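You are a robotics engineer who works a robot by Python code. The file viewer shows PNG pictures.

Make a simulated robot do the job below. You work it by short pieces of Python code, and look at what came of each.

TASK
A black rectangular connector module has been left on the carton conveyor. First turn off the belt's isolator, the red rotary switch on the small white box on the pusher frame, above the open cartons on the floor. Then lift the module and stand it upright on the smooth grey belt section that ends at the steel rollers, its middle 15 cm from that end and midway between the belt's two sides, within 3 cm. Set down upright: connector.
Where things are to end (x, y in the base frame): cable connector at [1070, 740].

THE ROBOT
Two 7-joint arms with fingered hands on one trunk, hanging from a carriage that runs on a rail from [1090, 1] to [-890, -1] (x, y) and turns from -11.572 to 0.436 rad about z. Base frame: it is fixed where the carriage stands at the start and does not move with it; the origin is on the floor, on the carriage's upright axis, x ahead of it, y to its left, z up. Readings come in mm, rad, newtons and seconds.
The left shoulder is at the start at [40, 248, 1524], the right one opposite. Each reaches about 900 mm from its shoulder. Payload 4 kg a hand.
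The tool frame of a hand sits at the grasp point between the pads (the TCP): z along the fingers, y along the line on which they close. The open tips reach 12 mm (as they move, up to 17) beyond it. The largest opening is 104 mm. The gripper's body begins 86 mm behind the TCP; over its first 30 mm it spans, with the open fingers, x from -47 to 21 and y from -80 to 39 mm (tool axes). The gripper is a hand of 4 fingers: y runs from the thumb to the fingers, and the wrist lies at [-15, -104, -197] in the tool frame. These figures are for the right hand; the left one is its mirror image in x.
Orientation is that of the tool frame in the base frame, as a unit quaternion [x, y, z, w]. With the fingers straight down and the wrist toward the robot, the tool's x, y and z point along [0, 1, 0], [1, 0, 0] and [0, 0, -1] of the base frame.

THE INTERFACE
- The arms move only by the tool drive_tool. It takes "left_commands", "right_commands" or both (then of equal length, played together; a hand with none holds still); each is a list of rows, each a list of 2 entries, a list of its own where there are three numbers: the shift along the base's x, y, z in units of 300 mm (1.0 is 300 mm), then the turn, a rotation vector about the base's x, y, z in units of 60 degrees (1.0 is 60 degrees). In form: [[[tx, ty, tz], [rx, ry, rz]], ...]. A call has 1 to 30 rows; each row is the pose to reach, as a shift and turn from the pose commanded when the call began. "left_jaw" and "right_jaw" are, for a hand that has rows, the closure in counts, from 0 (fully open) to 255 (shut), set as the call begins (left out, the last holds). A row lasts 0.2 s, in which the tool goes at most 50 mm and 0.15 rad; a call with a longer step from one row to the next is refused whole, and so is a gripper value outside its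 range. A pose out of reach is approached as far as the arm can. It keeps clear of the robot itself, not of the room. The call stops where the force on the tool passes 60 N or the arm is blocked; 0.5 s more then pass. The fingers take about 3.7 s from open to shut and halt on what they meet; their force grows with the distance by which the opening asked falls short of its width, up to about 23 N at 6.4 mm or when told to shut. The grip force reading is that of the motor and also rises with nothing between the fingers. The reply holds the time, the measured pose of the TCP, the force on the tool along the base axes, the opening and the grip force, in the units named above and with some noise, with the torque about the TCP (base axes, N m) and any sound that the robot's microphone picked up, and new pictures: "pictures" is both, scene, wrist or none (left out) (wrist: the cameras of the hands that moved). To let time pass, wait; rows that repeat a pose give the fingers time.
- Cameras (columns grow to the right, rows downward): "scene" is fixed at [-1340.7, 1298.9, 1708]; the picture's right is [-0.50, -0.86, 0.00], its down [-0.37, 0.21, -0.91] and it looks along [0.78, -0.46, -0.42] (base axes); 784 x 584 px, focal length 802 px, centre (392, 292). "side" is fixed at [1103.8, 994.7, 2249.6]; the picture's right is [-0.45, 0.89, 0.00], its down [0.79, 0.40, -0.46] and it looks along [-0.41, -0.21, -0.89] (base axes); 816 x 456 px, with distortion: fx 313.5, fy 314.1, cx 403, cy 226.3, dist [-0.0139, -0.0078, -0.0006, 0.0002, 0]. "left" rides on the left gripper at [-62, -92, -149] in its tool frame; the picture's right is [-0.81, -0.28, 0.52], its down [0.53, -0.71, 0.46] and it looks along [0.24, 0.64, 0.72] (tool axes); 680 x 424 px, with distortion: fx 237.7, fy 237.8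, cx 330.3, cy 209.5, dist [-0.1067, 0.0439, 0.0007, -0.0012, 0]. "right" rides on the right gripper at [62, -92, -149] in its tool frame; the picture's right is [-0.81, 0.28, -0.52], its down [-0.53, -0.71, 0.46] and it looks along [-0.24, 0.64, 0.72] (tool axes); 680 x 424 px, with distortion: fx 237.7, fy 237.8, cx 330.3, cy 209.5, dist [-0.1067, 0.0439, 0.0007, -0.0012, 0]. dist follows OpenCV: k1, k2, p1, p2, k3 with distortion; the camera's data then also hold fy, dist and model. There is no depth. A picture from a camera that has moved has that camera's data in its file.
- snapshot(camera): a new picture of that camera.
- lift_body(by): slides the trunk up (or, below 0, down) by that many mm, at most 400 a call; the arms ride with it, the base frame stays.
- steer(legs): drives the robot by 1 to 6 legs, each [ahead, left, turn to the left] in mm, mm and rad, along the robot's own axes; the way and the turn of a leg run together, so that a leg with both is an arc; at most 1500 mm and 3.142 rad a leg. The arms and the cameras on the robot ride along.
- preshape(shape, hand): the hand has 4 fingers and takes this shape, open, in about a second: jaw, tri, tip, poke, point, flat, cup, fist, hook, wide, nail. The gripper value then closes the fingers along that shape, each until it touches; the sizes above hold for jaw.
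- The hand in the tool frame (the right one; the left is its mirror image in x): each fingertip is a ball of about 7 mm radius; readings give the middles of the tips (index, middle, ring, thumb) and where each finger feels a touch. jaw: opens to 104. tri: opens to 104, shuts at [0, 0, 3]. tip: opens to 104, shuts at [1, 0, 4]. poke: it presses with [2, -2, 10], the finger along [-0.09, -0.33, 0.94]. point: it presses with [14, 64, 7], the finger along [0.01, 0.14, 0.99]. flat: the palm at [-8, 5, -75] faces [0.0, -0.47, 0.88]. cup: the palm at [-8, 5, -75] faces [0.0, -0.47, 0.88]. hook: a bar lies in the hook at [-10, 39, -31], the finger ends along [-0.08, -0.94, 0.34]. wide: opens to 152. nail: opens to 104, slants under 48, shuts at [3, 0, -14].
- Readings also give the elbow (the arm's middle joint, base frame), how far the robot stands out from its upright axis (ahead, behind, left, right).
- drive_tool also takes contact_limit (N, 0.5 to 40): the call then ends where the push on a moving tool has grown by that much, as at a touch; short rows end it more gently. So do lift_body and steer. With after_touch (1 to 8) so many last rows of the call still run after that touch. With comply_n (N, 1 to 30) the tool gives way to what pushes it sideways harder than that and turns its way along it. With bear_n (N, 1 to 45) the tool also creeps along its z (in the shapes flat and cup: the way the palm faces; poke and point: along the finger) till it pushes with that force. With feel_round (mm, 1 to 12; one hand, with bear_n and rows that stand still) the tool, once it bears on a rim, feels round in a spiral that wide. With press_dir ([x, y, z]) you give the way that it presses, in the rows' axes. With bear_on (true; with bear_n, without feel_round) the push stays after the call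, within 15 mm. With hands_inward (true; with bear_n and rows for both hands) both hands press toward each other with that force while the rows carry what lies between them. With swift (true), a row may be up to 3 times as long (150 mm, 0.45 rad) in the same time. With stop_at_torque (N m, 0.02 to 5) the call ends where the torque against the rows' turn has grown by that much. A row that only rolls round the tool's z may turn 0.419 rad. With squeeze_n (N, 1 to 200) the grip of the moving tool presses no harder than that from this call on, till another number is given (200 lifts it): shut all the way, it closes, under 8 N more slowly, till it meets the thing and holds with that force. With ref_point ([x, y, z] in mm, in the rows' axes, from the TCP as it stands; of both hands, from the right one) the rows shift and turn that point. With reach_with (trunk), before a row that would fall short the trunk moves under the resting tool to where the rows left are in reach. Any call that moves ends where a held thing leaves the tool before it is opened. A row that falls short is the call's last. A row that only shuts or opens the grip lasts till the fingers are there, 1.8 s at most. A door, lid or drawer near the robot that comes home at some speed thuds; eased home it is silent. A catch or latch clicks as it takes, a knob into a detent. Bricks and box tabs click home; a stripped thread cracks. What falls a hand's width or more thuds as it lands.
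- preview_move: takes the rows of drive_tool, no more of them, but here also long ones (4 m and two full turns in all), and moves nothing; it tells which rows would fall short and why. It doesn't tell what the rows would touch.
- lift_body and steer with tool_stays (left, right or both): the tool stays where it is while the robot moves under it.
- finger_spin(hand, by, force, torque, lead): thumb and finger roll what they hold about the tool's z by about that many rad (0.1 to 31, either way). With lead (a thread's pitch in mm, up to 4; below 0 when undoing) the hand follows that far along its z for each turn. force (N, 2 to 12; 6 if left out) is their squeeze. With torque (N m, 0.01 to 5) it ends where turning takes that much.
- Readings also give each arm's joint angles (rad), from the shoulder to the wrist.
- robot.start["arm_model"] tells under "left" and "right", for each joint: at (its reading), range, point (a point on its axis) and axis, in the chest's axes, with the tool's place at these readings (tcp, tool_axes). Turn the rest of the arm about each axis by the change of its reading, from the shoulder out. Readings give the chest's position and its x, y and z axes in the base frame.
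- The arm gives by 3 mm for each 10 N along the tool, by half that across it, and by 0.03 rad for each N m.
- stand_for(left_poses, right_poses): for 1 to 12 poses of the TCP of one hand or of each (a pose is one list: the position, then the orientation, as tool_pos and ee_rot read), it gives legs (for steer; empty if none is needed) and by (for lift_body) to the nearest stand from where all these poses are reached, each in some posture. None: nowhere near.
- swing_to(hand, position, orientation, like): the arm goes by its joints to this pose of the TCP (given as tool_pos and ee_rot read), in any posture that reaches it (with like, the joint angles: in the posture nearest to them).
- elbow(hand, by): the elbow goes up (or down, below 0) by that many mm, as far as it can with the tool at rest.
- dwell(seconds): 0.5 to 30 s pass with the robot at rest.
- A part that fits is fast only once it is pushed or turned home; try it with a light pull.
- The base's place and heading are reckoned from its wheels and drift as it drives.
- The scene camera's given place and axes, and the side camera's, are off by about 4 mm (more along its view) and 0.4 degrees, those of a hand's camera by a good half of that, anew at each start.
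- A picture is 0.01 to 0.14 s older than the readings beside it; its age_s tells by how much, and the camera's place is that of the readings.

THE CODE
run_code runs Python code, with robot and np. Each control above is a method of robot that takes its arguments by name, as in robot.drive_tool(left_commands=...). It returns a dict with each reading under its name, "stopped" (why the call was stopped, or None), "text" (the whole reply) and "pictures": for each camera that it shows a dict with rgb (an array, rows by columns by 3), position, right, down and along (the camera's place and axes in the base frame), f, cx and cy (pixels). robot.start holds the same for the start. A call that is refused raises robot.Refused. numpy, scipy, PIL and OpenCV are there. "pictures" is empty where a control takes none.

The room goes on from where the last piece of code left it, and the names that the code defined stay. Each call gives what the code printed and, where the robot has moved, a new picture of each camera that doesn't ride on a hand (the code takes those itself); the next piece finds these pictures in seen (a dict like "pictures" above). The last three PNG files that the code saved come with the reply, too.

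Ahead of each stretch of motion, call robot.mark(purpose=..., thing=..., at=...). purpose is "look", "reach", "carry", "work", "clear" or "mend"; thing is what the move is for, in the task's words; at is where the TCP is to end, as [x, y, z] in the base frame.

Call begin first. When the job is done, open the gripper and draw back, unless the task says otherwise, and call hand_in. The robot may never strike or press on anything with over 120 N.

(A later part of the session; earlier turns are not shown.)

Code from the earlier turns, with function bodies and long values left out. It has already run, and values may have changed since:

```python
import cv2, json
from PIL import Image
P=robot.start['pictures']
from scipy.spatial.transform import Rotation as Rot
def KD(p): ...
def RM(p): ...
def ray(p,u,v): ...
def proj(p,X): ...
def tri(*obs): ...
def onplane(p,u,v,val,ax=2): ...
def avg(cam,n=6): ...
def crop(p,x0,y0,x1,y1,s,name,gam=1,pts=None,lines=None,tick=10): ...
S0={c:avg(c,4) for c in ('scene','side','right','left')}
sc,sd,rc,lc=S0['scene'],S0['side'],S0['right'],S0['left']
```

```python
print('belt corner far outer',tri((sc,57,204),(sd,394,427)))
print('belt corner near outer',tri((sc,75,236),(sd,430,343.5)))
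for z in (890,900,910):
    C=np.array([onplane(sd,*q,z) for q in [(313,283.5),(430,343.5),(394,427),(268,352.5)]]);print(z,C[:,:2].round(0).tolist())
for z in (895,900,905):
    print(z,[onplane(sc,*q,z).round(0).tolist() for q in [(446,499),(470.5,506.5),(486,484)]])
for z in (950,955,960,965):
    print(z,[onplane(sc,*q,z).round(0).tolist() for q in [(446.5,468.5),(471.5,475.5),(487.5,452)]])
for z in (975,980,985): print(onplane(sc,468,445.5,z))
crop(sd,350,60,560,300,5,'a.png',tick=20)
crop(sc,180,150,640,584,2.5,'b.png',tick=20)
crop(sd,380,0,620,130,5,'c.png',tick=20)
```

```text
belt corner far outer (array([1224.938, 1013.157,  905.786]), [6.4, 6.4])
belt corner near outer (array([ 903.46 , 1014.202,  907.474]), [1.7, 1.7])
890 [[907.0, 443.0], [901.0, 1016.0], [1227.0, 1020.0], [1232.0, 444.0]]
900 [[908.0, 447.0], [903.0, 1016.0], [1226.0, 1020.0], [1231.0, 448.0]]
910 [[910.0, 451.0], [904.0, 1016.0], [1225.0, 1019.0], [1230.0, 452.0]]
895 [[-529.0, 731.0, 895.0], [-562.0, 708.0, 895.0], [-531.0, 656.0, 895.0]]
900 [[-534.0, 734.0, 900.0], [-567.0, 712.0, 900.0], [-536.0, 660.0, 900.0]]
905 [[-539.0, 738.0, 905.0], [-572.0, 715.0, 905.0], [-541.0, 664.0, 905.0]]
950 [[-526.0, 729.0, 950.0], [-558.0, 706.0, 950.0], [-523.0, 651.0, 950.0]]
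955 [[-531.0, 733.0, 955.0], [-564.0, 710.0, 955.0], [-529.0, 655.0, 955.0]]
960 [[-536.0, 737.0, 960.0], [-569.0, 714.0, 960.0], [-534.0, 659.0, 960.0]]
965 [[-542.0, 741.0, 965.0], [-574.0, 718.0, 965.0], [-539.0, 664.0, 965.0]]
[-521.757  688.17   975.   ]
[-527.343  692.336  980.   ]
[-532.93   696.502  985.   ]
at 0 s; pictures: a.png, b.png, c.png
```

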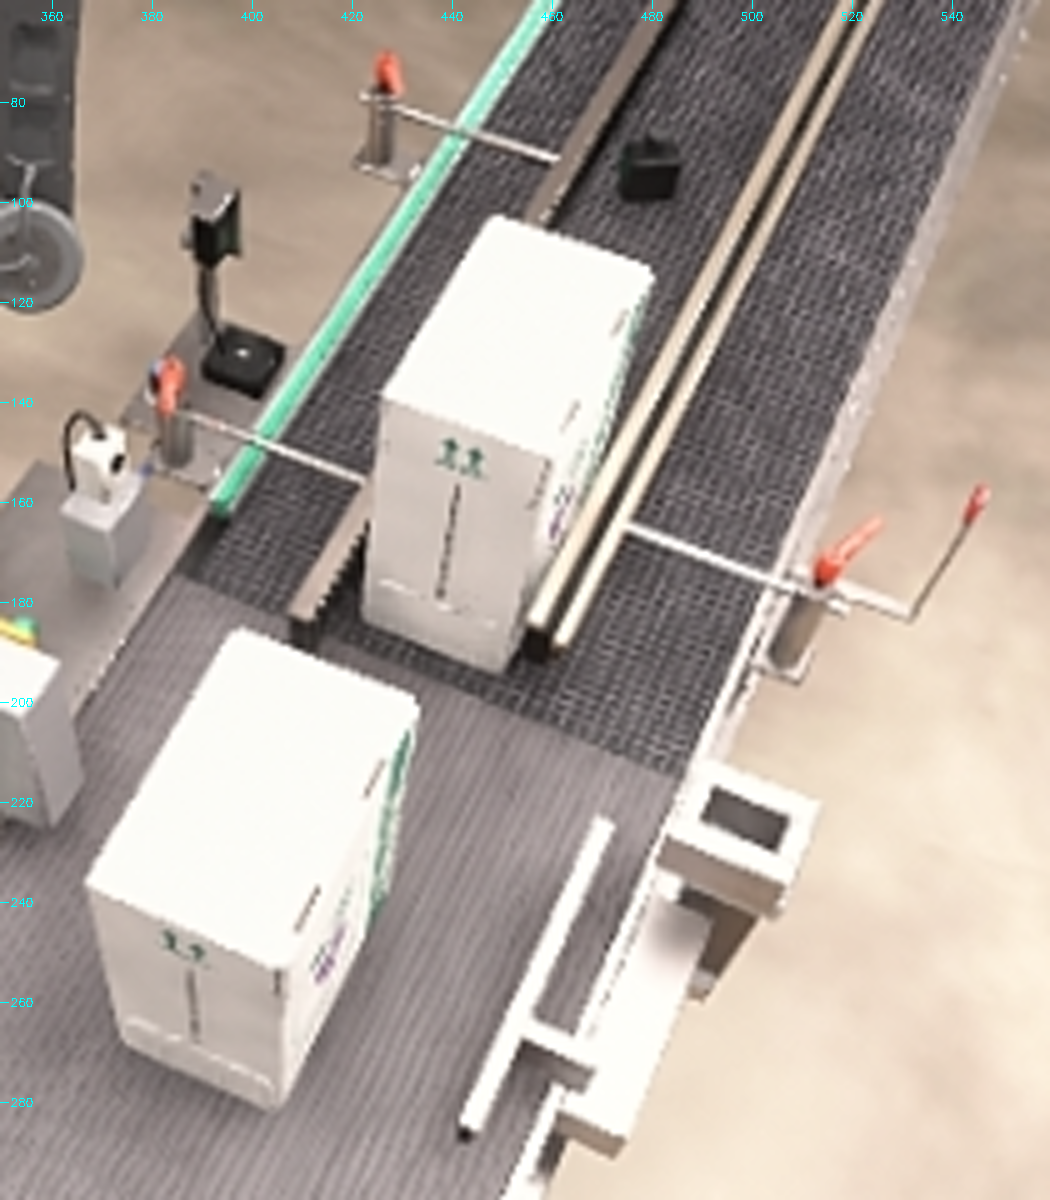

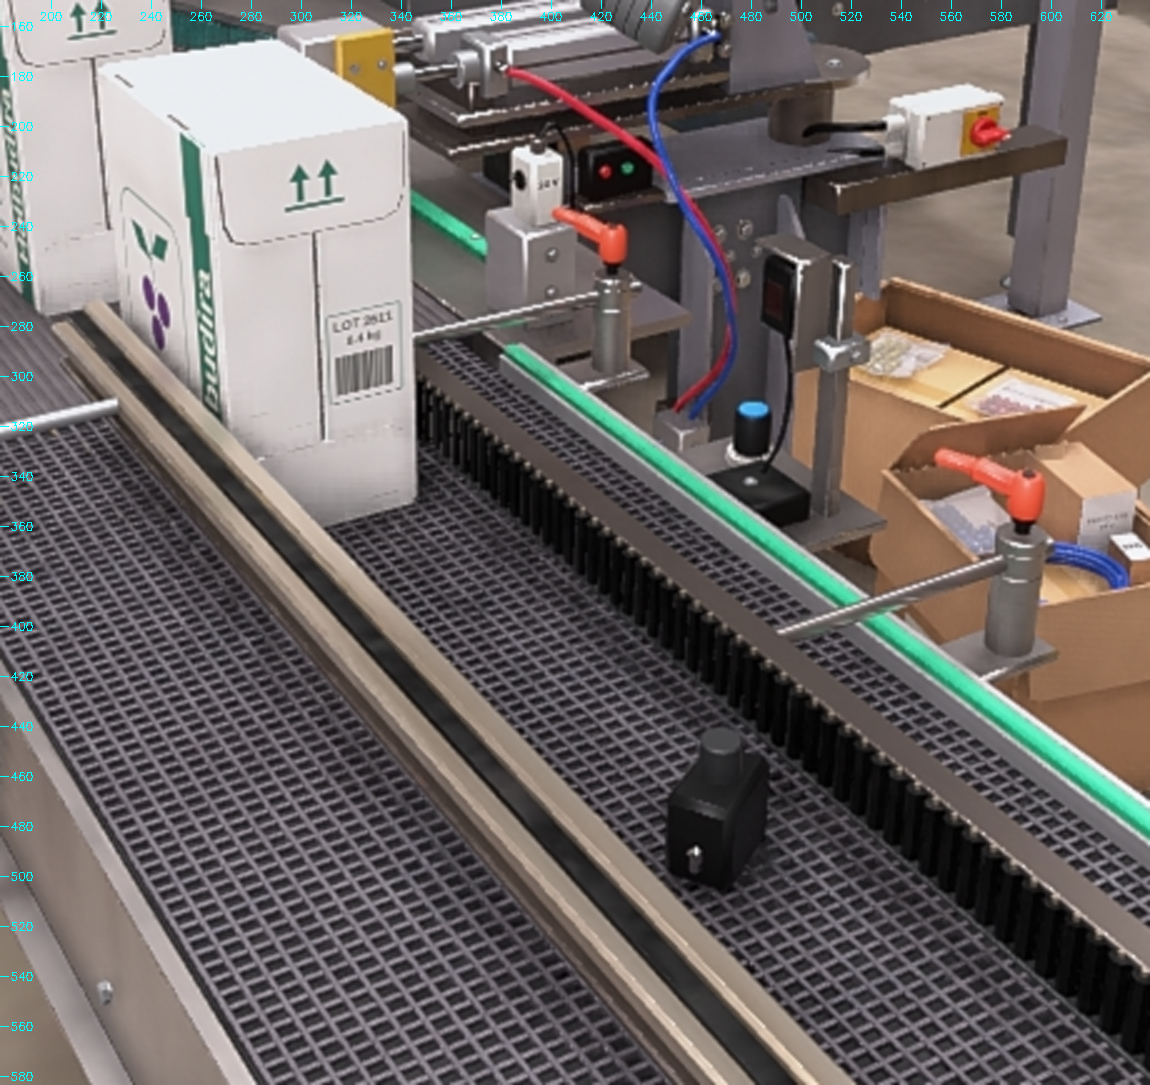

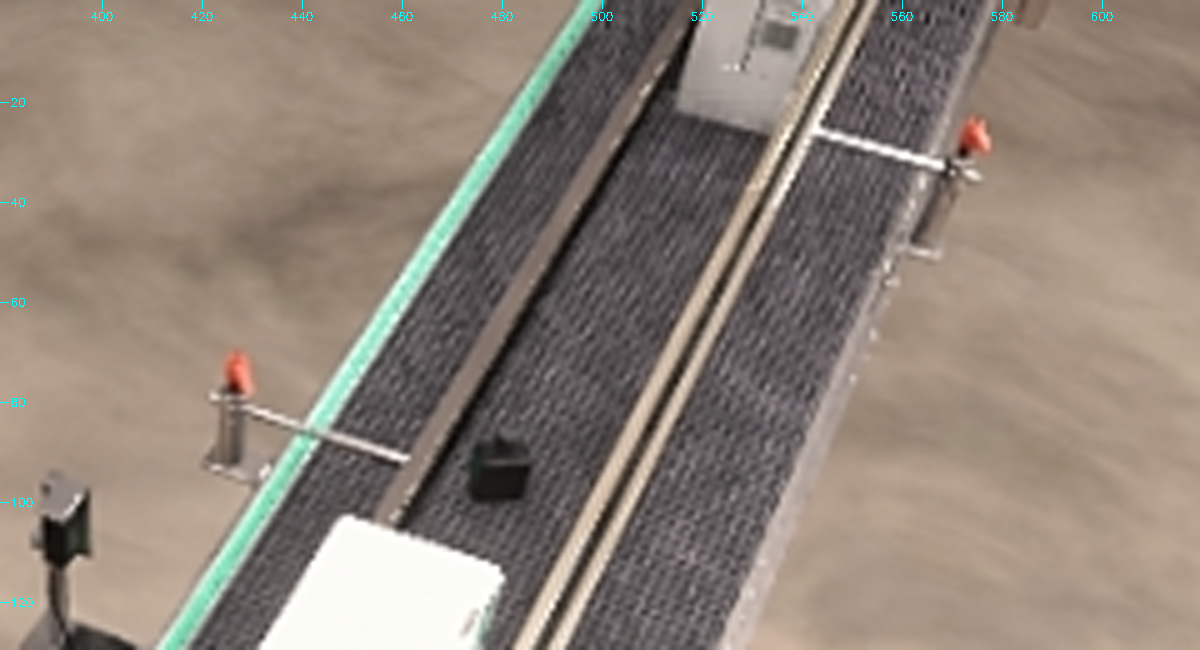

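```python
print('carton1 top far outer',tri((sc,218.5,176.5),(sd,459.5,149.5)), 'near inner',tri((sc,342.5,196.5),(sd,448,102.5)))
print('carton2 top far outer',tri((sc,151.5,124.5),(sd,406,252.5)), 'near inner',tri((sc,246.5,137),(sd,396.5,185)))
crop(sd,0,170,300,456,4,'a.png',tick=20)
crop(sc,330,0,784,220,3,'b.png',tick=20)
crop(rc,230,0,560,200,4,'c.png',tick=20)
```

```text
carton1 top far outer (array([ 198.66 ,  806.565, 1233.351]), [5.3, 5.3]) near inner (array([ -41.505,  649.79 , 1232.264]), [2.2, 2.2])
carton2 top far outer (array([ 715.392,  809.629, 1232.826]), [0.3, 0.3]) near inner (array([ 475.083,  647.146, 1232.074]), [0.7, 0.7])
at 0 s; pictures: a.png, b.png, c.png
```

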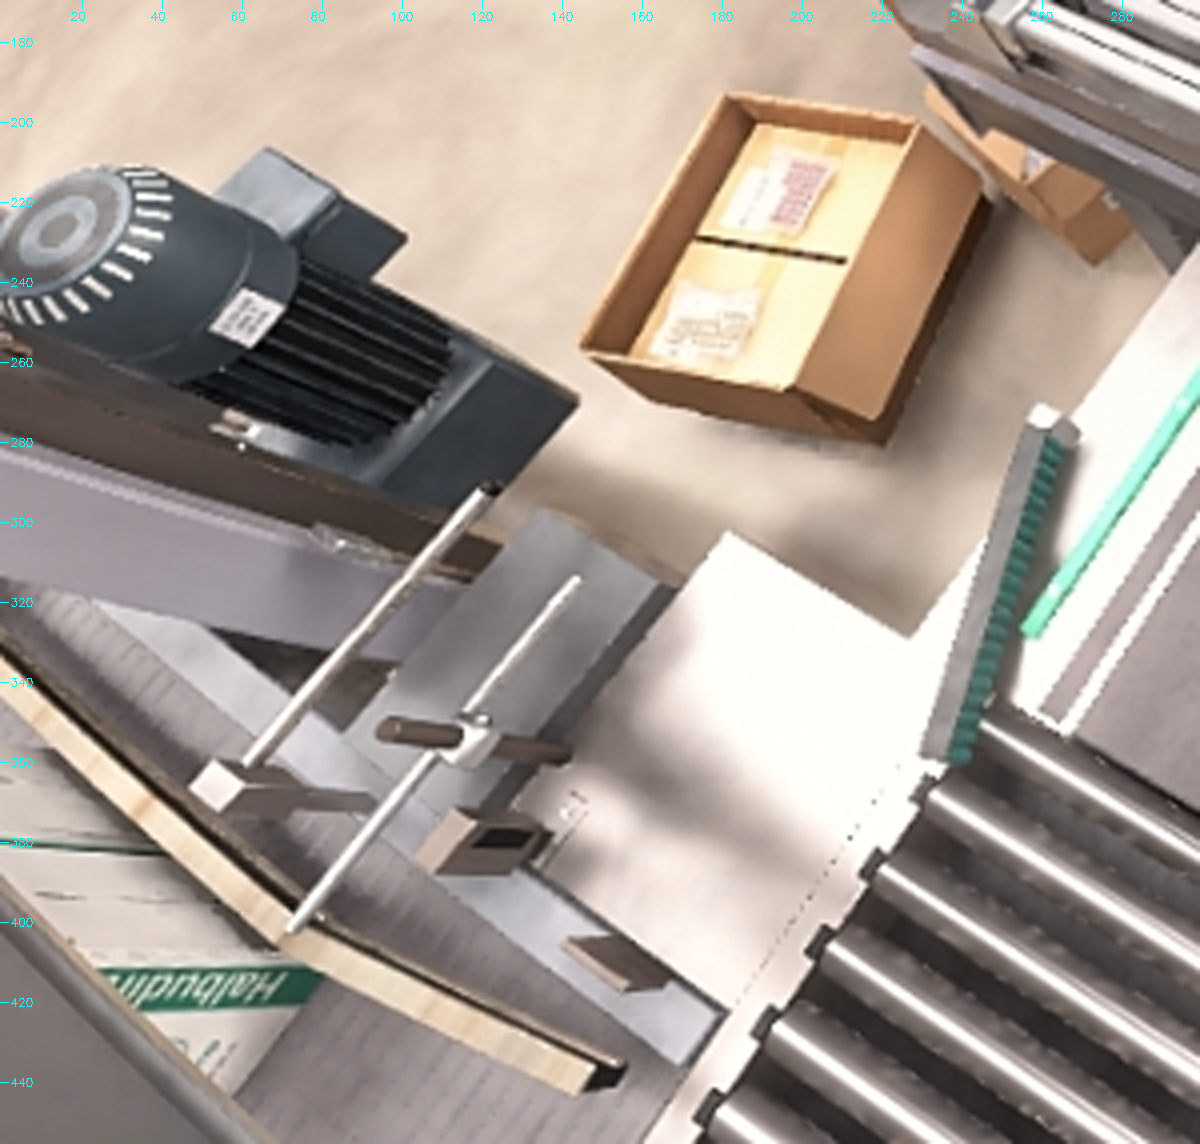

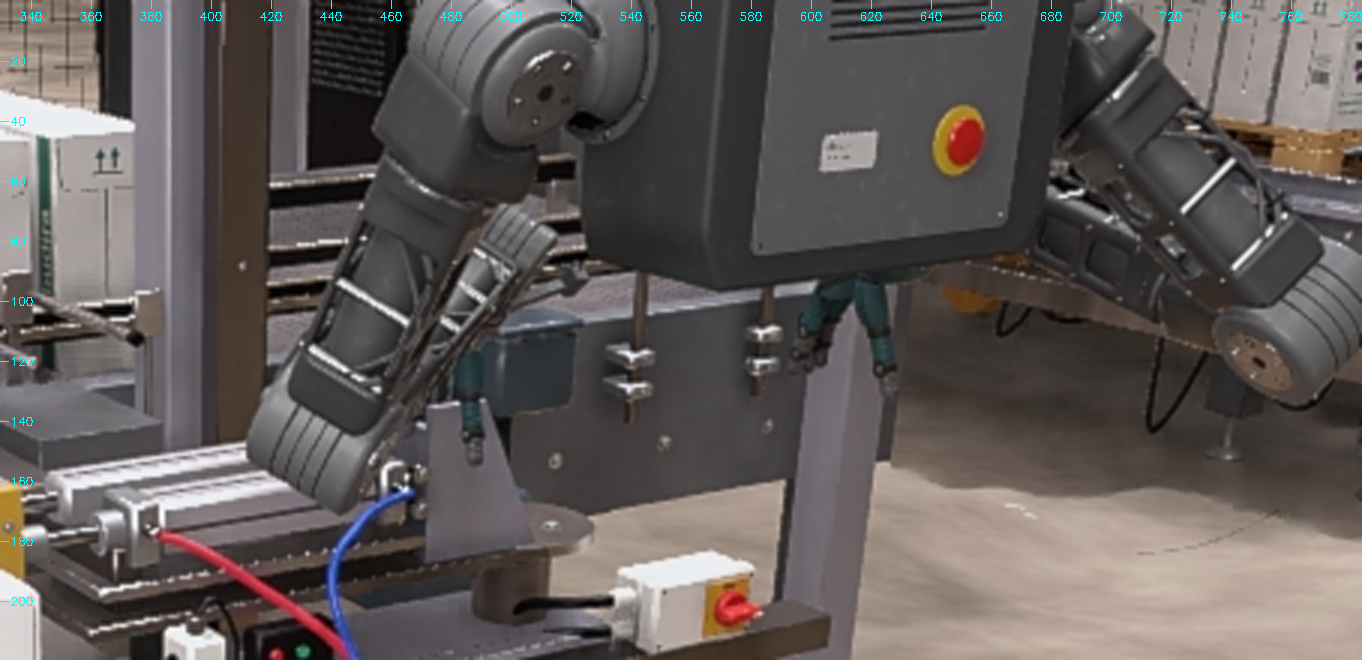

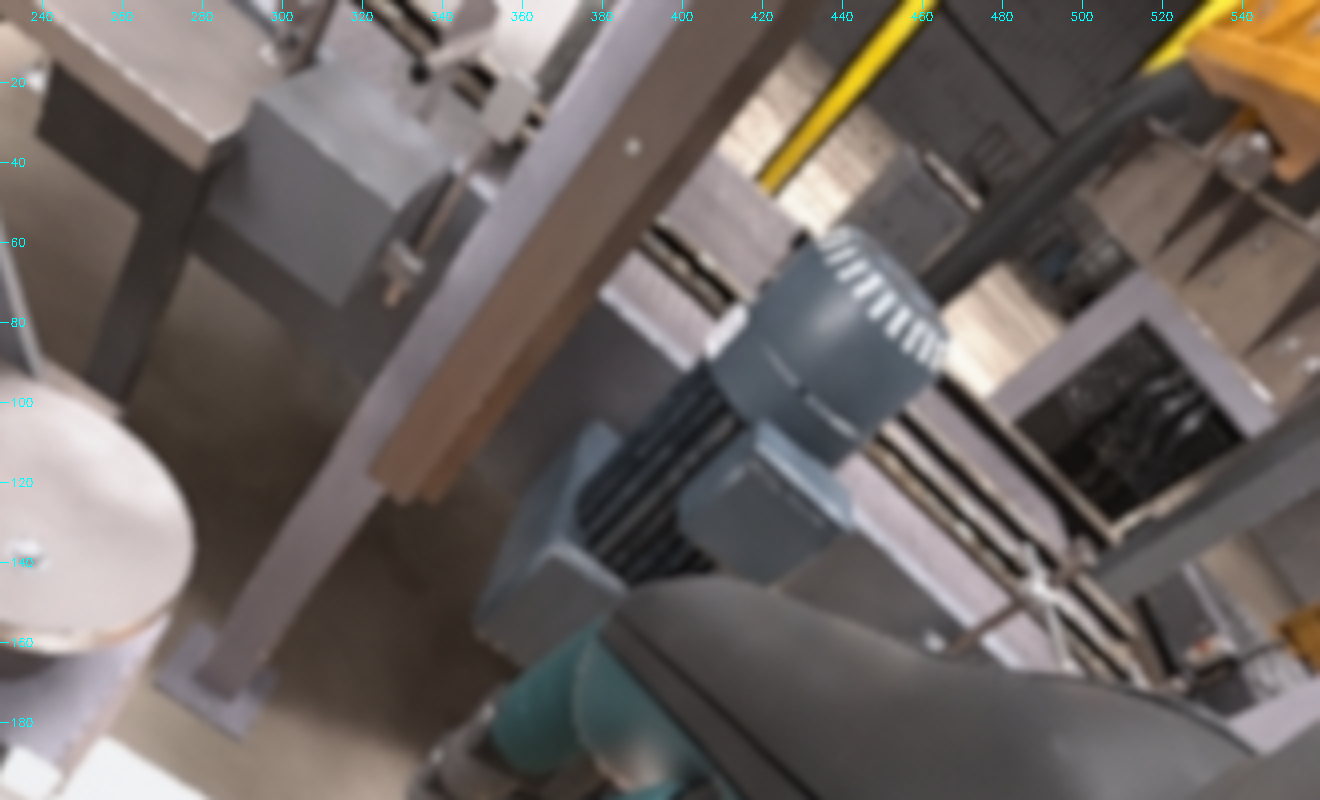

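```python
print('post dot',tri((sc,410.3,88.3),(rc,387.5,36)))
print('motor top',tri((sd,16.5,226),(rc,453,73)))
print('motor box',tri((sd,83,217),(rc,419,113)))
print('bracket top',tri((sc,491,133.5),(lc,392,140),(sd,249,142)))
print('bracket top2',tri((sc,472.5,135),(lc,324,186),(sd,259.5,150.5)))
print('yellow top',tri((sc,336,161),(sd,343.5,182)))
print('sensor top',tri((sc,497,246),(sd,392.5,99)))
print('lever',tri((sc,590,340),(sd,426.5,73)))
print('lever2',tri((sc,425,241),(sd,384,133)))
print('trunk bottom', [onplane(sc,565,94,y,1) for y in (130,160)])
AM=robot.start['arm_model']
def fk(h,q):
    m=AM[h];R=np.eye(3);t=np.zeros(3);pts=[];axs=[]
    for i in range(7):
        p=np.array(m['point'][i]);a=np.array(m['axis'][i]);a=a/np.linalg.norm(a)
        pts.append(R@p+t);axs.append(R@a)
        Ri=Rot.from_rotvec(a*(q[i]-m['at'][i])).as_matrix()
        t=R@(p-Ri@p)+t;R=R@Ri
    return R@np.array(m['tcp'])+t,R@np.array(m['tool_axes']).T,np.array(pts),np.array(axs)
from scipy.optimize import least_squares
def ik(h,p,R,q0,chest=(0,0,1523.3),hd=0,w=.5):
    Rz=Rot.from_rotvec([0,0,hd]).as_matrix()
    pc=Rz.T@(np.array(p)-chest);Rc=Rz.T@R;rg=np.array(AM[h]['range'])
    def f(q):
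        a,b,_,_=fk(h,q);return np.r_[a-pc,300*Rot.from_matrix(b@Rc.T).as_rotvec(),w*(q-q0)]
    s=least_squares(f,np.clip(q0,rg[:,0]+1e-3,rg[:,1]-1e-3),bounds=(rg[:,0],rg[:,1]))
    pts=fk(h,s.x)[2]@Rz.T+chest
    return s.x,np.linalg.norm(s.fun[:6]),pts
def frame(y,z):
    z=np.array(z,float);z/=np.linalg.norm(z);y=np.array(y,float);y-=z*(y@z);y/=np.linalg.norm(y);return np.array([np.cross(y,z),y,z]).T
Rx=lambda d:Rot.from_rotvec([np.radians(d),0,0]).as_matrix()
Ry=lambda d:Rot.from_rotvec([0,np.radians(d),0]).as_matrix()
Rz=lambda d:Rot.from_rotvec([0,0,np.radians(d)]).as_matrix()
qr=np.array(robot.start['right_joint angles']);ql=np.array(robot.start['left_joint angles'])
K=np.array([407,-380,908.])
rng=np.random.default_rng(0)
for nm,R0 in (('A',frame([0,0,1],[1,0,0])),('B',frame([0,0,-1],[1,0,0]))):
  for ch in ((0,0,1523),(-200,0,1373),(-250,0,1273)):
    sols=[]
    for k in range(12):
        rg=np.array(AM['right']['range']);q0=qr if k==0 else rng.uniform(rg[:,0],rg[:,1])
        q,e,pts=ik('right',K,R0,q0,ch)
        if e<1: sols.append((np.abs(q-qr).sum(),q,pts))
    sols.sort(key=lambda s:s[0])
    print(nm,ch,len(sols))
    for d,q,pts in sols[:3]:
        q2=q
        for a in (-30,-60,-90,-100): q2,e2,p2=ik('right',K,Rx(a)@R0,q2,ch)
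        print('  ',q.round(2),pts[3].round(),'->',q2.round(2),round(e2,1),p2[3].round())
```

```text
post dot (array([1365.166, -356.508, 1103.821]), [1.5, 1.5])
motor top (array([1307.562, -645.285, 1178.489]), [4.4, 4.4])
motor box (array([1152.264, -619.455, 1027.487]), [4.0, 4.0])
bracket top (array([ 511.528, -107.25 , 1139.711]), [2.8, 5.9, 4.5])
bracket top2 (array([ 520.268,  -41.757, 1135.55 ]), [9.8, 8.8, 8.4])
yellow top (array([ 502.259,  398.457, 1130.809]), [1.5, 1.5])
sensor top (array([ -99.431,  322.819, 1085.164]), [0.3, 0.3])
lever (array([-438.645,  369.94 , 1033.713]), [0.9, 0.9])
lever2 (array([  97.504,  375.511, 1040.228]), [0.4, 0.4])
trunk bottom [array([ -52.139,  130.   , 1372.89 ]), array([ -85.21 ,  160.   , 1381.491])]
A (0, 0, 1523) 0
A (-200, 0, 1373) 0
A (-250, 0, 1273) 8
   [ 0.3   0.27 -0.04  0.8   0.15  1.11  0.17] [ -88. -333.  983.] -> [ 0.23  0.76 -0.35  1.26 -0.6   0.62 -0.4 ] 0.0 [-127. -465. 1044.]
   [ 0.35  0.04  0.49  0.8  -0.5   1.15  0.41] [ -72. -276.  979.] -> [ 0.18  0.42  0.14  1.26 -1.28  0.89 -0.12] 0.0 [-126. -383.  988.]
   [ 0.62 -0.17  1.31  0.8   1.77 -1.4  -2.53] [ -14. -221. 1014.] -> [ 0.17  0.33  0.24  1.4   1.57 -0.92 -3.  ] 33.0 [-131. -362.  978.]
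B (0, 0, 1523) 7
   [-0.16 -0.36  0.84  1.43  1.03 -0.7   1.51] [  10. -154. 1212.] -> [ 0.12 -0.17  1.02  0.5   2.72 -1.22 -1.73] 0.0 [  96. -218. 1203.]
   [-0.3   0.73 -0.58  1.43 -1.21 -0.36 -1.1 ] [ -10. -452. 1274.] -> [ 0.08  0.24 -0.81  0.5  -1.64 -1.42 -2.07] 0.0 [  87. -303. 1205.]
   [-0.45  0.29  0.01  1.43 -2.24  0.08 -0.62] [ -67. -340. 1229.] -> [ 0.02 -0.05  0.37  0.5  -2.86 -1.21 -1.89] 0.0 [  74. -244. 1199.]
B (-200, 0, 1373) 11
   [ 0.28 -0.4   0.84  1.53  0.32 -0.85  2.04] [ -55. -143. 1083.] -> [-0.02  0.02  0.06  1.45 -1.57 -0.57  3.  ] 81.6 [-137. -256. 1048.]
   [ 0.28 -0.4   0.84  1.53  0.32 -0.85  2.04] [ -55. -143. 1083.] -> [-0.02  0.02  0.06  1.45 -1.57 -0.57  3.  ] 81.6 [-137. -256. 1048.]
   [ 0.24  0.89 -0.77  1.54 -0.02 -0.48 -2.02] [ -86. -486. 1163.] -> [ 0.44  0.55 -1.17  1.01 -1.07 -1.34 -2.53] 0.0 [ -24. -392. 1114.]
B (-250, 0, 1273) 6
   [ 0.43 -0.4   0.77  1.63  0.1  -1.01  2.24] [ -63. -141. 1003.] -> [ 0.26 -0.33  0.55  1.28  0.23  0.4   0.8 ] 0.0 [-106. -159.  977.]
   [ 0.43 -0.4   0.77  1.63  0.1  -1.01  2.24] [ -63. -141. 1003.] -> [ 0.26 -0.33  0.55  1.28  0.23  0.4   0.8 ] 0.0 [-106. -159.  977.]
   [ 0.35  0.9  -0.65  1.63  0.33 -0.65 -2.37] [-113. -491. 1078.] -> [ 0.54  0.67 -1.12  1.28 -0.94 -1.31 -2.77] 0.0 [ -60. -429. 1047.]
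at 0 s; pictures: none, as the robot has not moved
```

```python
RB=frame([0,0,-1],[1,0,0])
PRE=np.array([345,-380,912.])
for seed in ([-0.3,0.73,-0.58,1.43,-1.21,-0.36,-1.1],[-0.4,0.55,-0.3,1.43,-1.3,-0.2,-1.1],[-0.2,0.95,-0.9,1.43,-1.1,-0.5,-1.1]):
    qp,e,pts=ik('right',PRE,RB,np.array(seed));print('pre',qp.round(2),round(e,1),pts[3].round())
    q=qp
    for p,a in ((K,0),(K,-30),(K,-60),(K,-90),(K,-105),(K-[60,0,0],-95)):
        q,e,pts=ik('right',p,Rx(a)@RB,q);print('   ',a,q.round(2),round(e,1),pts[3].round())
qp,e,pts=ik('right',PRE,RB,np.array([-0.3,0.73,-0.58,1.43,-1.21,-0.36,-1.1]))
for s in np.linspace(0,1,9):
    p,R,pts,_=fk('right',qr+(qp-qr)*s);c=np.array([0,0,1523.3]);print(s,(p+c).round(),R[:,2].round(2),R[:,1].round(2),(pts[3]+c).round(),(pts[5]+c).round())
import inspect
print([m for m in dir(robot) if not m.startswith('_')])
```

```text
pre [-0.45  0.79 -0.58  1.53 -1.35 -0.45 -0.95] 0.0 [ -42. -467. 1296.]
    0 [-0.29  0.75 -0.61  1.43 -1.21 -0.37 -1.08] 0.0 [  -6. -456. 1276.]
    -30 [-0.24  0.62 -0.65  1.37 -1.12 -0.72 -1.65] 0.0 [  -3. -423. 1251.]
    -60 [-0.15  0.48 -0.71  1.15 -1.33 -1.03 -1.92] 0.0 [  17. -381. 1226.]
    -90 [ 0.    0.33 -0.81  0.73 -1.55 -1.33 -2.06] 0.0 [  62. -331. 1209.]
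    -105 [ 0.19  0.13 -0.88  0.19 -1.63 -1.49 -1.98] 0.3 [ 121. -266. 1208.]
    -95 [ 0.16  0.06 -0.86  0.03 -1.63 -1.5  -1.72] 22.3 [ 111. -244. 1205.]
pre [-0.56  0.62 -0.32  1.53 -1.47 -0.27 -1.03] 0.0 [ -79. -429. 1279.]
    0 [-0.37  0.63 -0.42  1.43 -1.23 -0.26 -1.22] 0.0 [ -30. -431. 1262.]
    -30 [-0.32  0.52 -0.46  1.37 -1.22 -0.61 -1.73] 0.0 [ -26. -396. 1241.]
    -60 [-0.22  0.4  -0.54  1.15 -1.47 -0.94 -1.93] 0.0 [  -1. -360. 1220.]
    -90 [-0.04  0.28 -0.64  0.73 -1.71 -1.27 -2.06] 0.0 [  52. -320. 1205.]
    -105 [ 0.18  0.11 -0.71  0.19 -1.8  -1.47 -1.98] 0.3 [ 121. -265. 1208.]
    -95 [ 0.16  0.06 -0.69  0.03 -1.81 -1.5  -1.72] 22.3 [ 114. -247. 1206.]
pre [-0.27  0.92 -0.89  1.53 -1.24 -0.61 -0.86] 0.0 [   1. -493. 1311.]
    0 [-0.14  0.86 -0.88  1.43 -1.15 -0.5  -0.95] 0.0 [  28. -479. 1293.]
    -30 [-0.1   0.73 -0.92  1.37 -1.01 -0.85 -1.56] 0.0 [  32. -448. 1265.]
    -60 [-0.04  0.57 -0.97  1.15 -1.15 -1.15 -1.87] 0.0 [  46. -402. 1236.]
    -90 [ 0.08  0.38 -1.05  0.73 -1.33 -1.41 -2.05] 0.0 [  79. -343. 1214.]
    -105 [ 0.21  0.14 -1.11  0.19 -1.4  -1.51 -1.98] 0.3 [ 121. -266. 1208.]
    -95 [ 0.16  0.06 -1.1   0.03 -1.39 -1.51 -1.72] 22.3 [ 106. -240. 1204.]
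0.0 [ 311. -382. 1172.] [ 0. -0. -1.] [1. 0. 0.] [-141. -412. 1307.] [ 206. -397. 1369.]
0.125 [ 327. -417. 1126.] [ 0.   -0.25 -0.97] [ 0.99  0.11 -0.03] [-127. -419. 1301.] [ 224. -393. 1323.]
0.25 [ 340. -445. 1086.] [ 0.03 -0.5  -0.86] [ 0.96  0.25 -0.11] [-113. -426. 1297.] [ 236. -384. 1275.]
0.375 [ 351. -464. 1054.] [ 0.12 -0.71 -0.69] [ 0.89  0.39 -0.25] [-100. -433. 1294.] [ 241. -373. 1226.]
0.5 [ 363. -472. 1029.] [ 0.28 -0.84 -0.47] [ 0.75  0.5  -0.43] [ -87. -440. 1293.] [ 237. -362. 1178.]
0.625 [ 373. -465. 1007.] [ 0.5  -0.83 -0.24] [ 0.56  0.52 -0.64] [ -75. -447. 1292.] [ 225. -353. 1132.]
0.75 [ 378. -444.  983.] [ 0.74 -0.67 -0.06] [ 0.35  0.45 -0.82] [ -63. -454. 1292.] [ 206. -349. 1089.]
0.875 [ 371. -413.  952.] [ 0.92 -0.38  0.03] [ 0.14  0.26 -0.95] [ -52. -460. 1294.] [ 179. -353. 1050.]
1.0 [ 345. -380.  912.] [ 1. -0. -0.] [-0. -0. -1.] [ -42. -467. 1296.] [ 148. -365. 1016.]
['Refused', 'start']
at 0 s; pictures: none, as the robot has not moved
```

```python
import itertools
box=np.array(list(itertools.product((-47,24),(-68,74),(-129,11))),float)
c0=np.array([0,0,1523.3])
for px in (320,300,285):
    PRE=np.array([px,-380,915.])
    qp,e,pts=ik('right',PRE,RB,np.array([-0.45,0.79,-0.58,1.53,-1.35,-0.45,-0.95]))
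    print(px,qp.round(2),e)
    for s in np.linspace(.4,1,7):
        p,R,pts,_=fk('right',qr+(qp-qr)*s);B=box@R.T+p+c0;print('   ',round(s,2),B.max(0).round(),B.min(0).round())
```

```text
320 [-0.51  0.82 -0.58  1.56 -1.39 -0.49 -0.9 ] 0.0002487442456288587
    0.4 [ 432. -328. 1185.] [ 256. -528. 1003.]
    0.5 [ 438. -323. 1155.] [ 251. -526.  973.]
    0.6 [ 438. -316. 1124.] [ 243. -516.  946.]
    0.7 [ 430. -301. 1091.] [ 234. -507.  921.]
    0.8 [ 411. -298. 1055.] [ 223. -483.  896.]
    0.9 [ 378. -308. 1024.] [ 209. -447.  865.]
    1.0 [ 331. -333.  983.] [ 191. -404.  841.]
300 [-0.55  0.83 -0.59  1.58 -1.44 -0.53 -0.86] 0.00047628921120118644
    0.4 [ 424. -329. 1183.] [ 251. -528.  999.]
    0.5 [ 429. -324. 1153.] [ 243. -526.  970.]
    0.6 [ 427. -318. 1122.] [ 233. -516.  944.]
    0.7 [ 417. -303. 1089.] [ 222. -508.  919.]
    0.8 [ 396. -299. 1054.] [ 208. -484.  895.]
    0.9 [ 361. -309. 1023.] [ 192. -447.  864.]
    1.0 [ 311. -333.  983.] [ 171. -404.  841.]
285 [-0.58  0.84 -0.61  1.58 -1.46 -0.56 -0.82] 0.0006151514138795443
    0.4 [ 419. -330. 1181.] [ 246. -528.  997.]
    0.5 [ 421. -325. 1151.] [ 237. -526.  967.]
    0.6 [ 419. -319. 1120.] [ 226. -517.  941.]
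    0.7 [ 407. -304. 1086.] [ 213. -508.  917.]
    0.8 [ 385. -300. 1052.] [ 197. -484.  893.]
    0.9 [ 348. -309. 1022.] [ 179. -448.  863.]
    1.0 [ 296. -333.  983.] [ 156. -404.  841.]
at 0 s; pictures: none, as the robot has not moved
```

```python
PRE=np.array([295,-380,912.])
qp,e,pts=ik('right',PRE,RB,np.array([-0.55,0.83,-0.59,1.58,-1.44,-0.53,-0.86]))
robot.mark(purpose="reach",thing="isolator, the red rotary switch",at=[407,-380,908])
r=robot.preshape(shape='tri',hand='right');print(r['right_fingertips'])
r=robot.swing_to(hand='right',position=PRE.tolist(),orientation=Rot.from_matrix(RB).as_quat().tolist(),like=qp.tolist())
print(r['text'])
R1=avg('right',4)
crop(R1,0,0,680,424,2,'a.png',tick=40,pts=[[401,-380,908],[435,-380,908]])
u,v=proj(R1,[420,-380,908])[0].astype(int)
crop(R1,u-80,v-60,u+60,v+60,8,'b.png')
```

```text
[[7.3, 57.1, 3.2], [-8.9, 59.9, 3.7], [-25.1, -7.4, -49.5], [0.6, -58.8, 1.7]]
clock: 4.3
left_tool_pos: [459.5, -17.3, 1122.2]
left_ee_rot: [0.707, 0.707, 0.0, 0.0]
left_contact_force: [0.6, -0.2, 0.3]
left_ft_torque: [0.04, -0.01, 0.0]
left_gripper_width: 103.6
left_finger_force: 0.0
left_shape: jaw
left_fingertips: [[-5.7, 57.8, 2.6], [11.4, 59.1, 4.5], [28.1, 60.6, 0.4], [-0.1, -59.3, 2.6]]
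left_joint angles: [0.398, 0.211, -0.974, 1.869, -0.089, -1.557, 0.988]
left_elbow: [180.6, 291.2, 1231.2]
right_tool_pos: [295.7, -379.3, 912.2]
right_ee_rot: [0.499, -0.5, 0.5, -0.5]
right_contact_force: [0.2, 0.1, -0.5]
right_ft_torque: [0.01, 0.01, -0.01]
right_gripper_width: 102.2
right_finger_force: 0.2
right_shape: tri
right_fingertips: [[7.3, 57.1, 3.2], [-8.9, 59.9, 3.7], [-24.4, -7.3, -55.1], [0.3, -60.0, 2.1]]
right_joint angles: [-0.552, 0.831, -0.606, 1.566, -1.452, -0.538, -0.838]
right_elbow: [-61.1, -473.3, 1315.0]
trunk travel left (down, up): [-646.0, 117.0]
robot x, y, heading: [-0.7, 3.0, 0.002]
stands out: [535.0, 138.0, 360.0, 557.0]
chest position: [0.3, 1.2, 1523.2]
chest axes: [[1.0, 0.0, 0.0], [0.0, 1.0, 0.0], [0.0, 0.0, 1.0]]
at 4 s; pictures: scene, side, a.png, b.png
```

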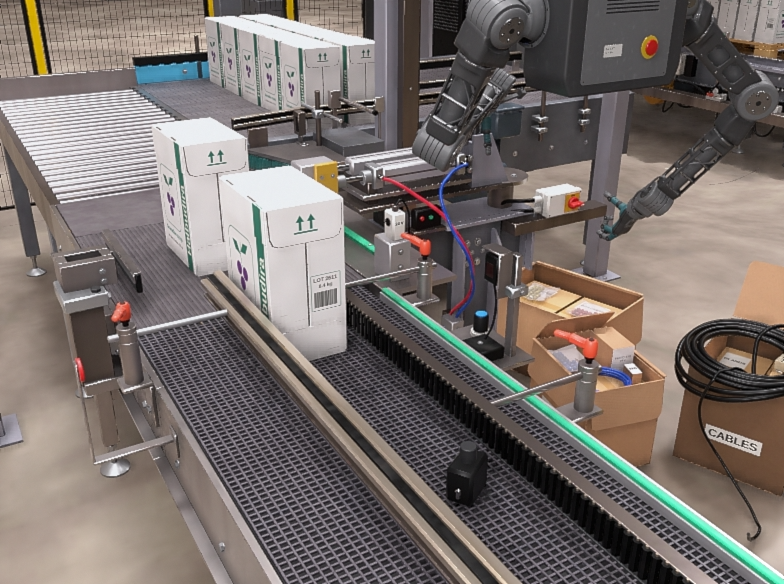

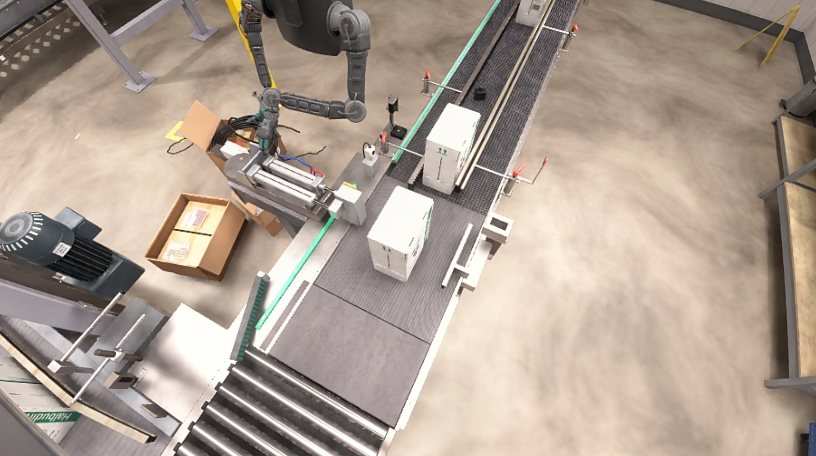

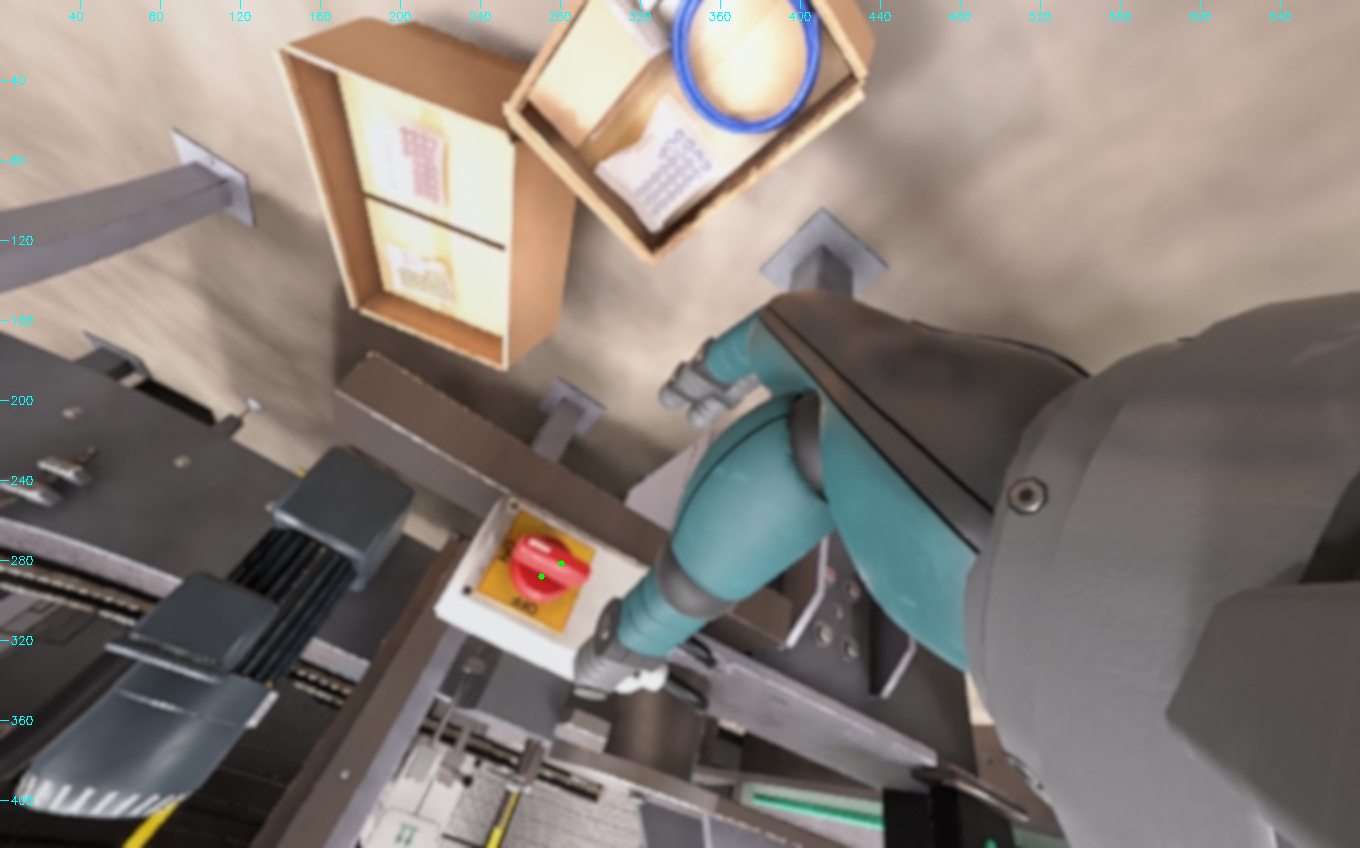

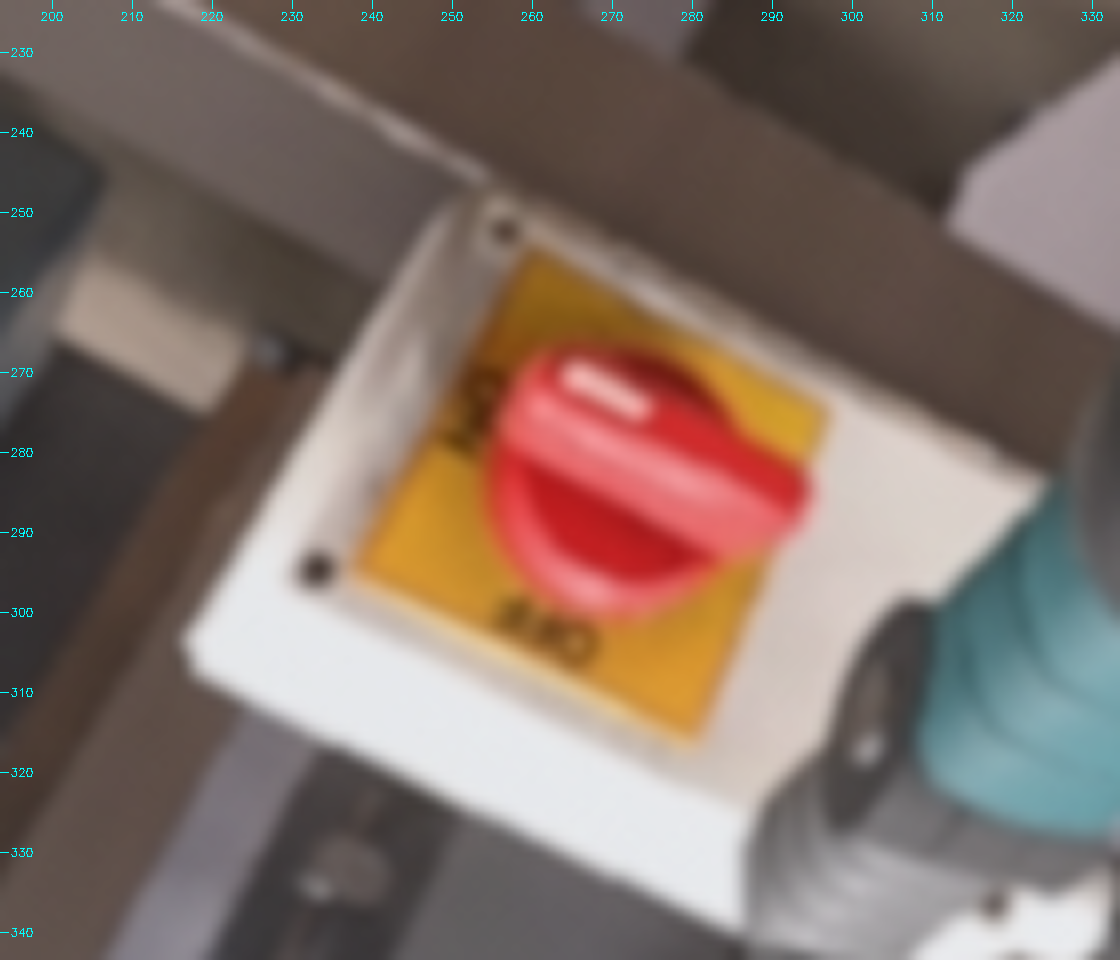

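```python
for n,a,b,c in [('screwTR',(580.1,191),(295,245.3),(233,294.6)),('screwTL',(551.1,197),(239.5,211.7),(317.8,336.6)),('yelTL',(565.2,194.3),(266,230.7),(280.7,316.3)),('yelBL',(563.7,212.3),(257.5,241.3),(297.5,274.7)),('pointer',(582.5,204.1),(273,261),(269.3,272.2)),('label',(572.7,194.8),(277.5,239),(261.8,302.5))]:
    print(n,*tri((rc,*b),(R1,*c)),'|',*tri((sc,*a),(R1,*c)),'|',*tri((sc,*a),(rc,*b),(R1,*c)))
for x in (432,435,438):
    Y=np.array([onplane(R1,*q,x,0) for q in [(280.7,316.3),(297.5,274.7),(259.7,254),(237.8,294.8)]]);print(x,Y[:,1:].round(1).tolist(),Y.mean(0))
for x in (398,401,404): print(onplane(R1,269.3,272.2,x,0),onplane(R1,264,269.8,x,0),onplane(R1,274.7,274.7,x,0),onplane(R1,294.5,284.5,x,0))
def rect(p,x,name,y0=-380,z0=905,h=50,s=8):
    ys=y0+h-np.arange(2*h*s)/s;zs=z0+h-np.arange(2*h*s)/s
    Yg,Zg=np.meshgrid(ys,zs);X=np.c_[np.full(Yg.size,x),Yg.ravel(),Zg.ravel()]
    uv=proj(p,X).reshape(*Yg.shape,2).astype(np.float32)
    im=cv2.remap(p['rgb'],uv[...,0],uv[...,1],cv2.INTER_CUBIC)
    cv2.line(im,(h*s,0),(h*s,2*h*s),(0,255,0),1);cv2.line(im,(0,h*s),(2*h*s,h*s),(0,255,0),1)
    Image.fromarray(im).save(name)
rect(R1,401,'a.png');rect(R1,435,'b.png')
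def pose(r,h): return np.array(r[h+'_tool_pos'],float),Rot.from_quat(r[h+'_ee_rot']).as_matrix()
p,R=pose(r,'right');T=np.array(r['right_fingertips'])@R.T+p
crop(R1,260,160,400,370,5,'c.png',pts=T)
```

```text
screwTR [ 439.256 -413.586  933.287] [1.6, 1.6] | [ 440.543 -415.221  934.55 ] [1.0, 1.0] | [ 438.626 -413.56   934.801] [1.5, 2.0, 1.8]
screwTL [ 440.031 -295.033  934.015] [1.4, 1.4] | [ 439.186 -297.196  935.313] [0.6, 0.6] | [ 438.586 -295.81   935.513] [1.0, 1.9, 1.6]
yelTL [ 435.168 -352.57   932.426] [1.2, 1.2] | [ 438.723 -353.105  933.718] [1.7, 1.7] | [ 435.856 -352.197  933.934] [2.7, 2.0, 1.9]
yelBL [ 436.504 -352.611  875.023] [1.0, 1.0] | [ 437.791 -353.342  876.085] [1.1, 1.1] | [ 436.337 -352.548  876.363] [1.5, 1.2, 1.4]
pointer [ 403.554 -394.054  903.344] [1.2, 1.2] | [ 403.302 -395.393  905.466] [1.5, 1.5] | [ 402.388 -394.173  905.656] [1.7, 1.6, 1.8]
label [ 435.417 -379.736  927.546] [1.9, 1.9] | [ 436.063 -381.684  929.003] [0.9, 0.9] | [ 434.428 -379.927  929.238] [1.4, 2.3, 2.0]
432 [[-354.7, 933.6], [-354.9, 877.4], [-411.3, 877.9], [-411.0, 933.5]] [ 432.    -383.001  905.593]
435 [[-353.8, 932.9], [-354.0, 876.1], [-411.0, 876.5], [-410.7, 932.7]] [ 435.    -382.391  904.554]
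438 [[-352.9, 932.1], [-353.1, 874.8], [-410.7, 875.2], [-410.4, 932.0]] [ 438.    -381.781  903.515]
[ 398.    -396.161  905.962] [ 398.    -402.57   906.447] [ 398.    -389.519  905.528] [ 398.    -364.086  904.639]
[ 401.    -395.625  904.788] [ 401.    -402.111  905.278] [ 401.    -388.904  904.349] [ 401.    -363.168  903.448]
[ 404.    -395.09   903.613] [ 404.    -401.651  904.109] [ 404.    -388.289  903.169] [ 404.    -362.251  902.258]
at 4 s; pictures: a.png, b.png, c.png
```

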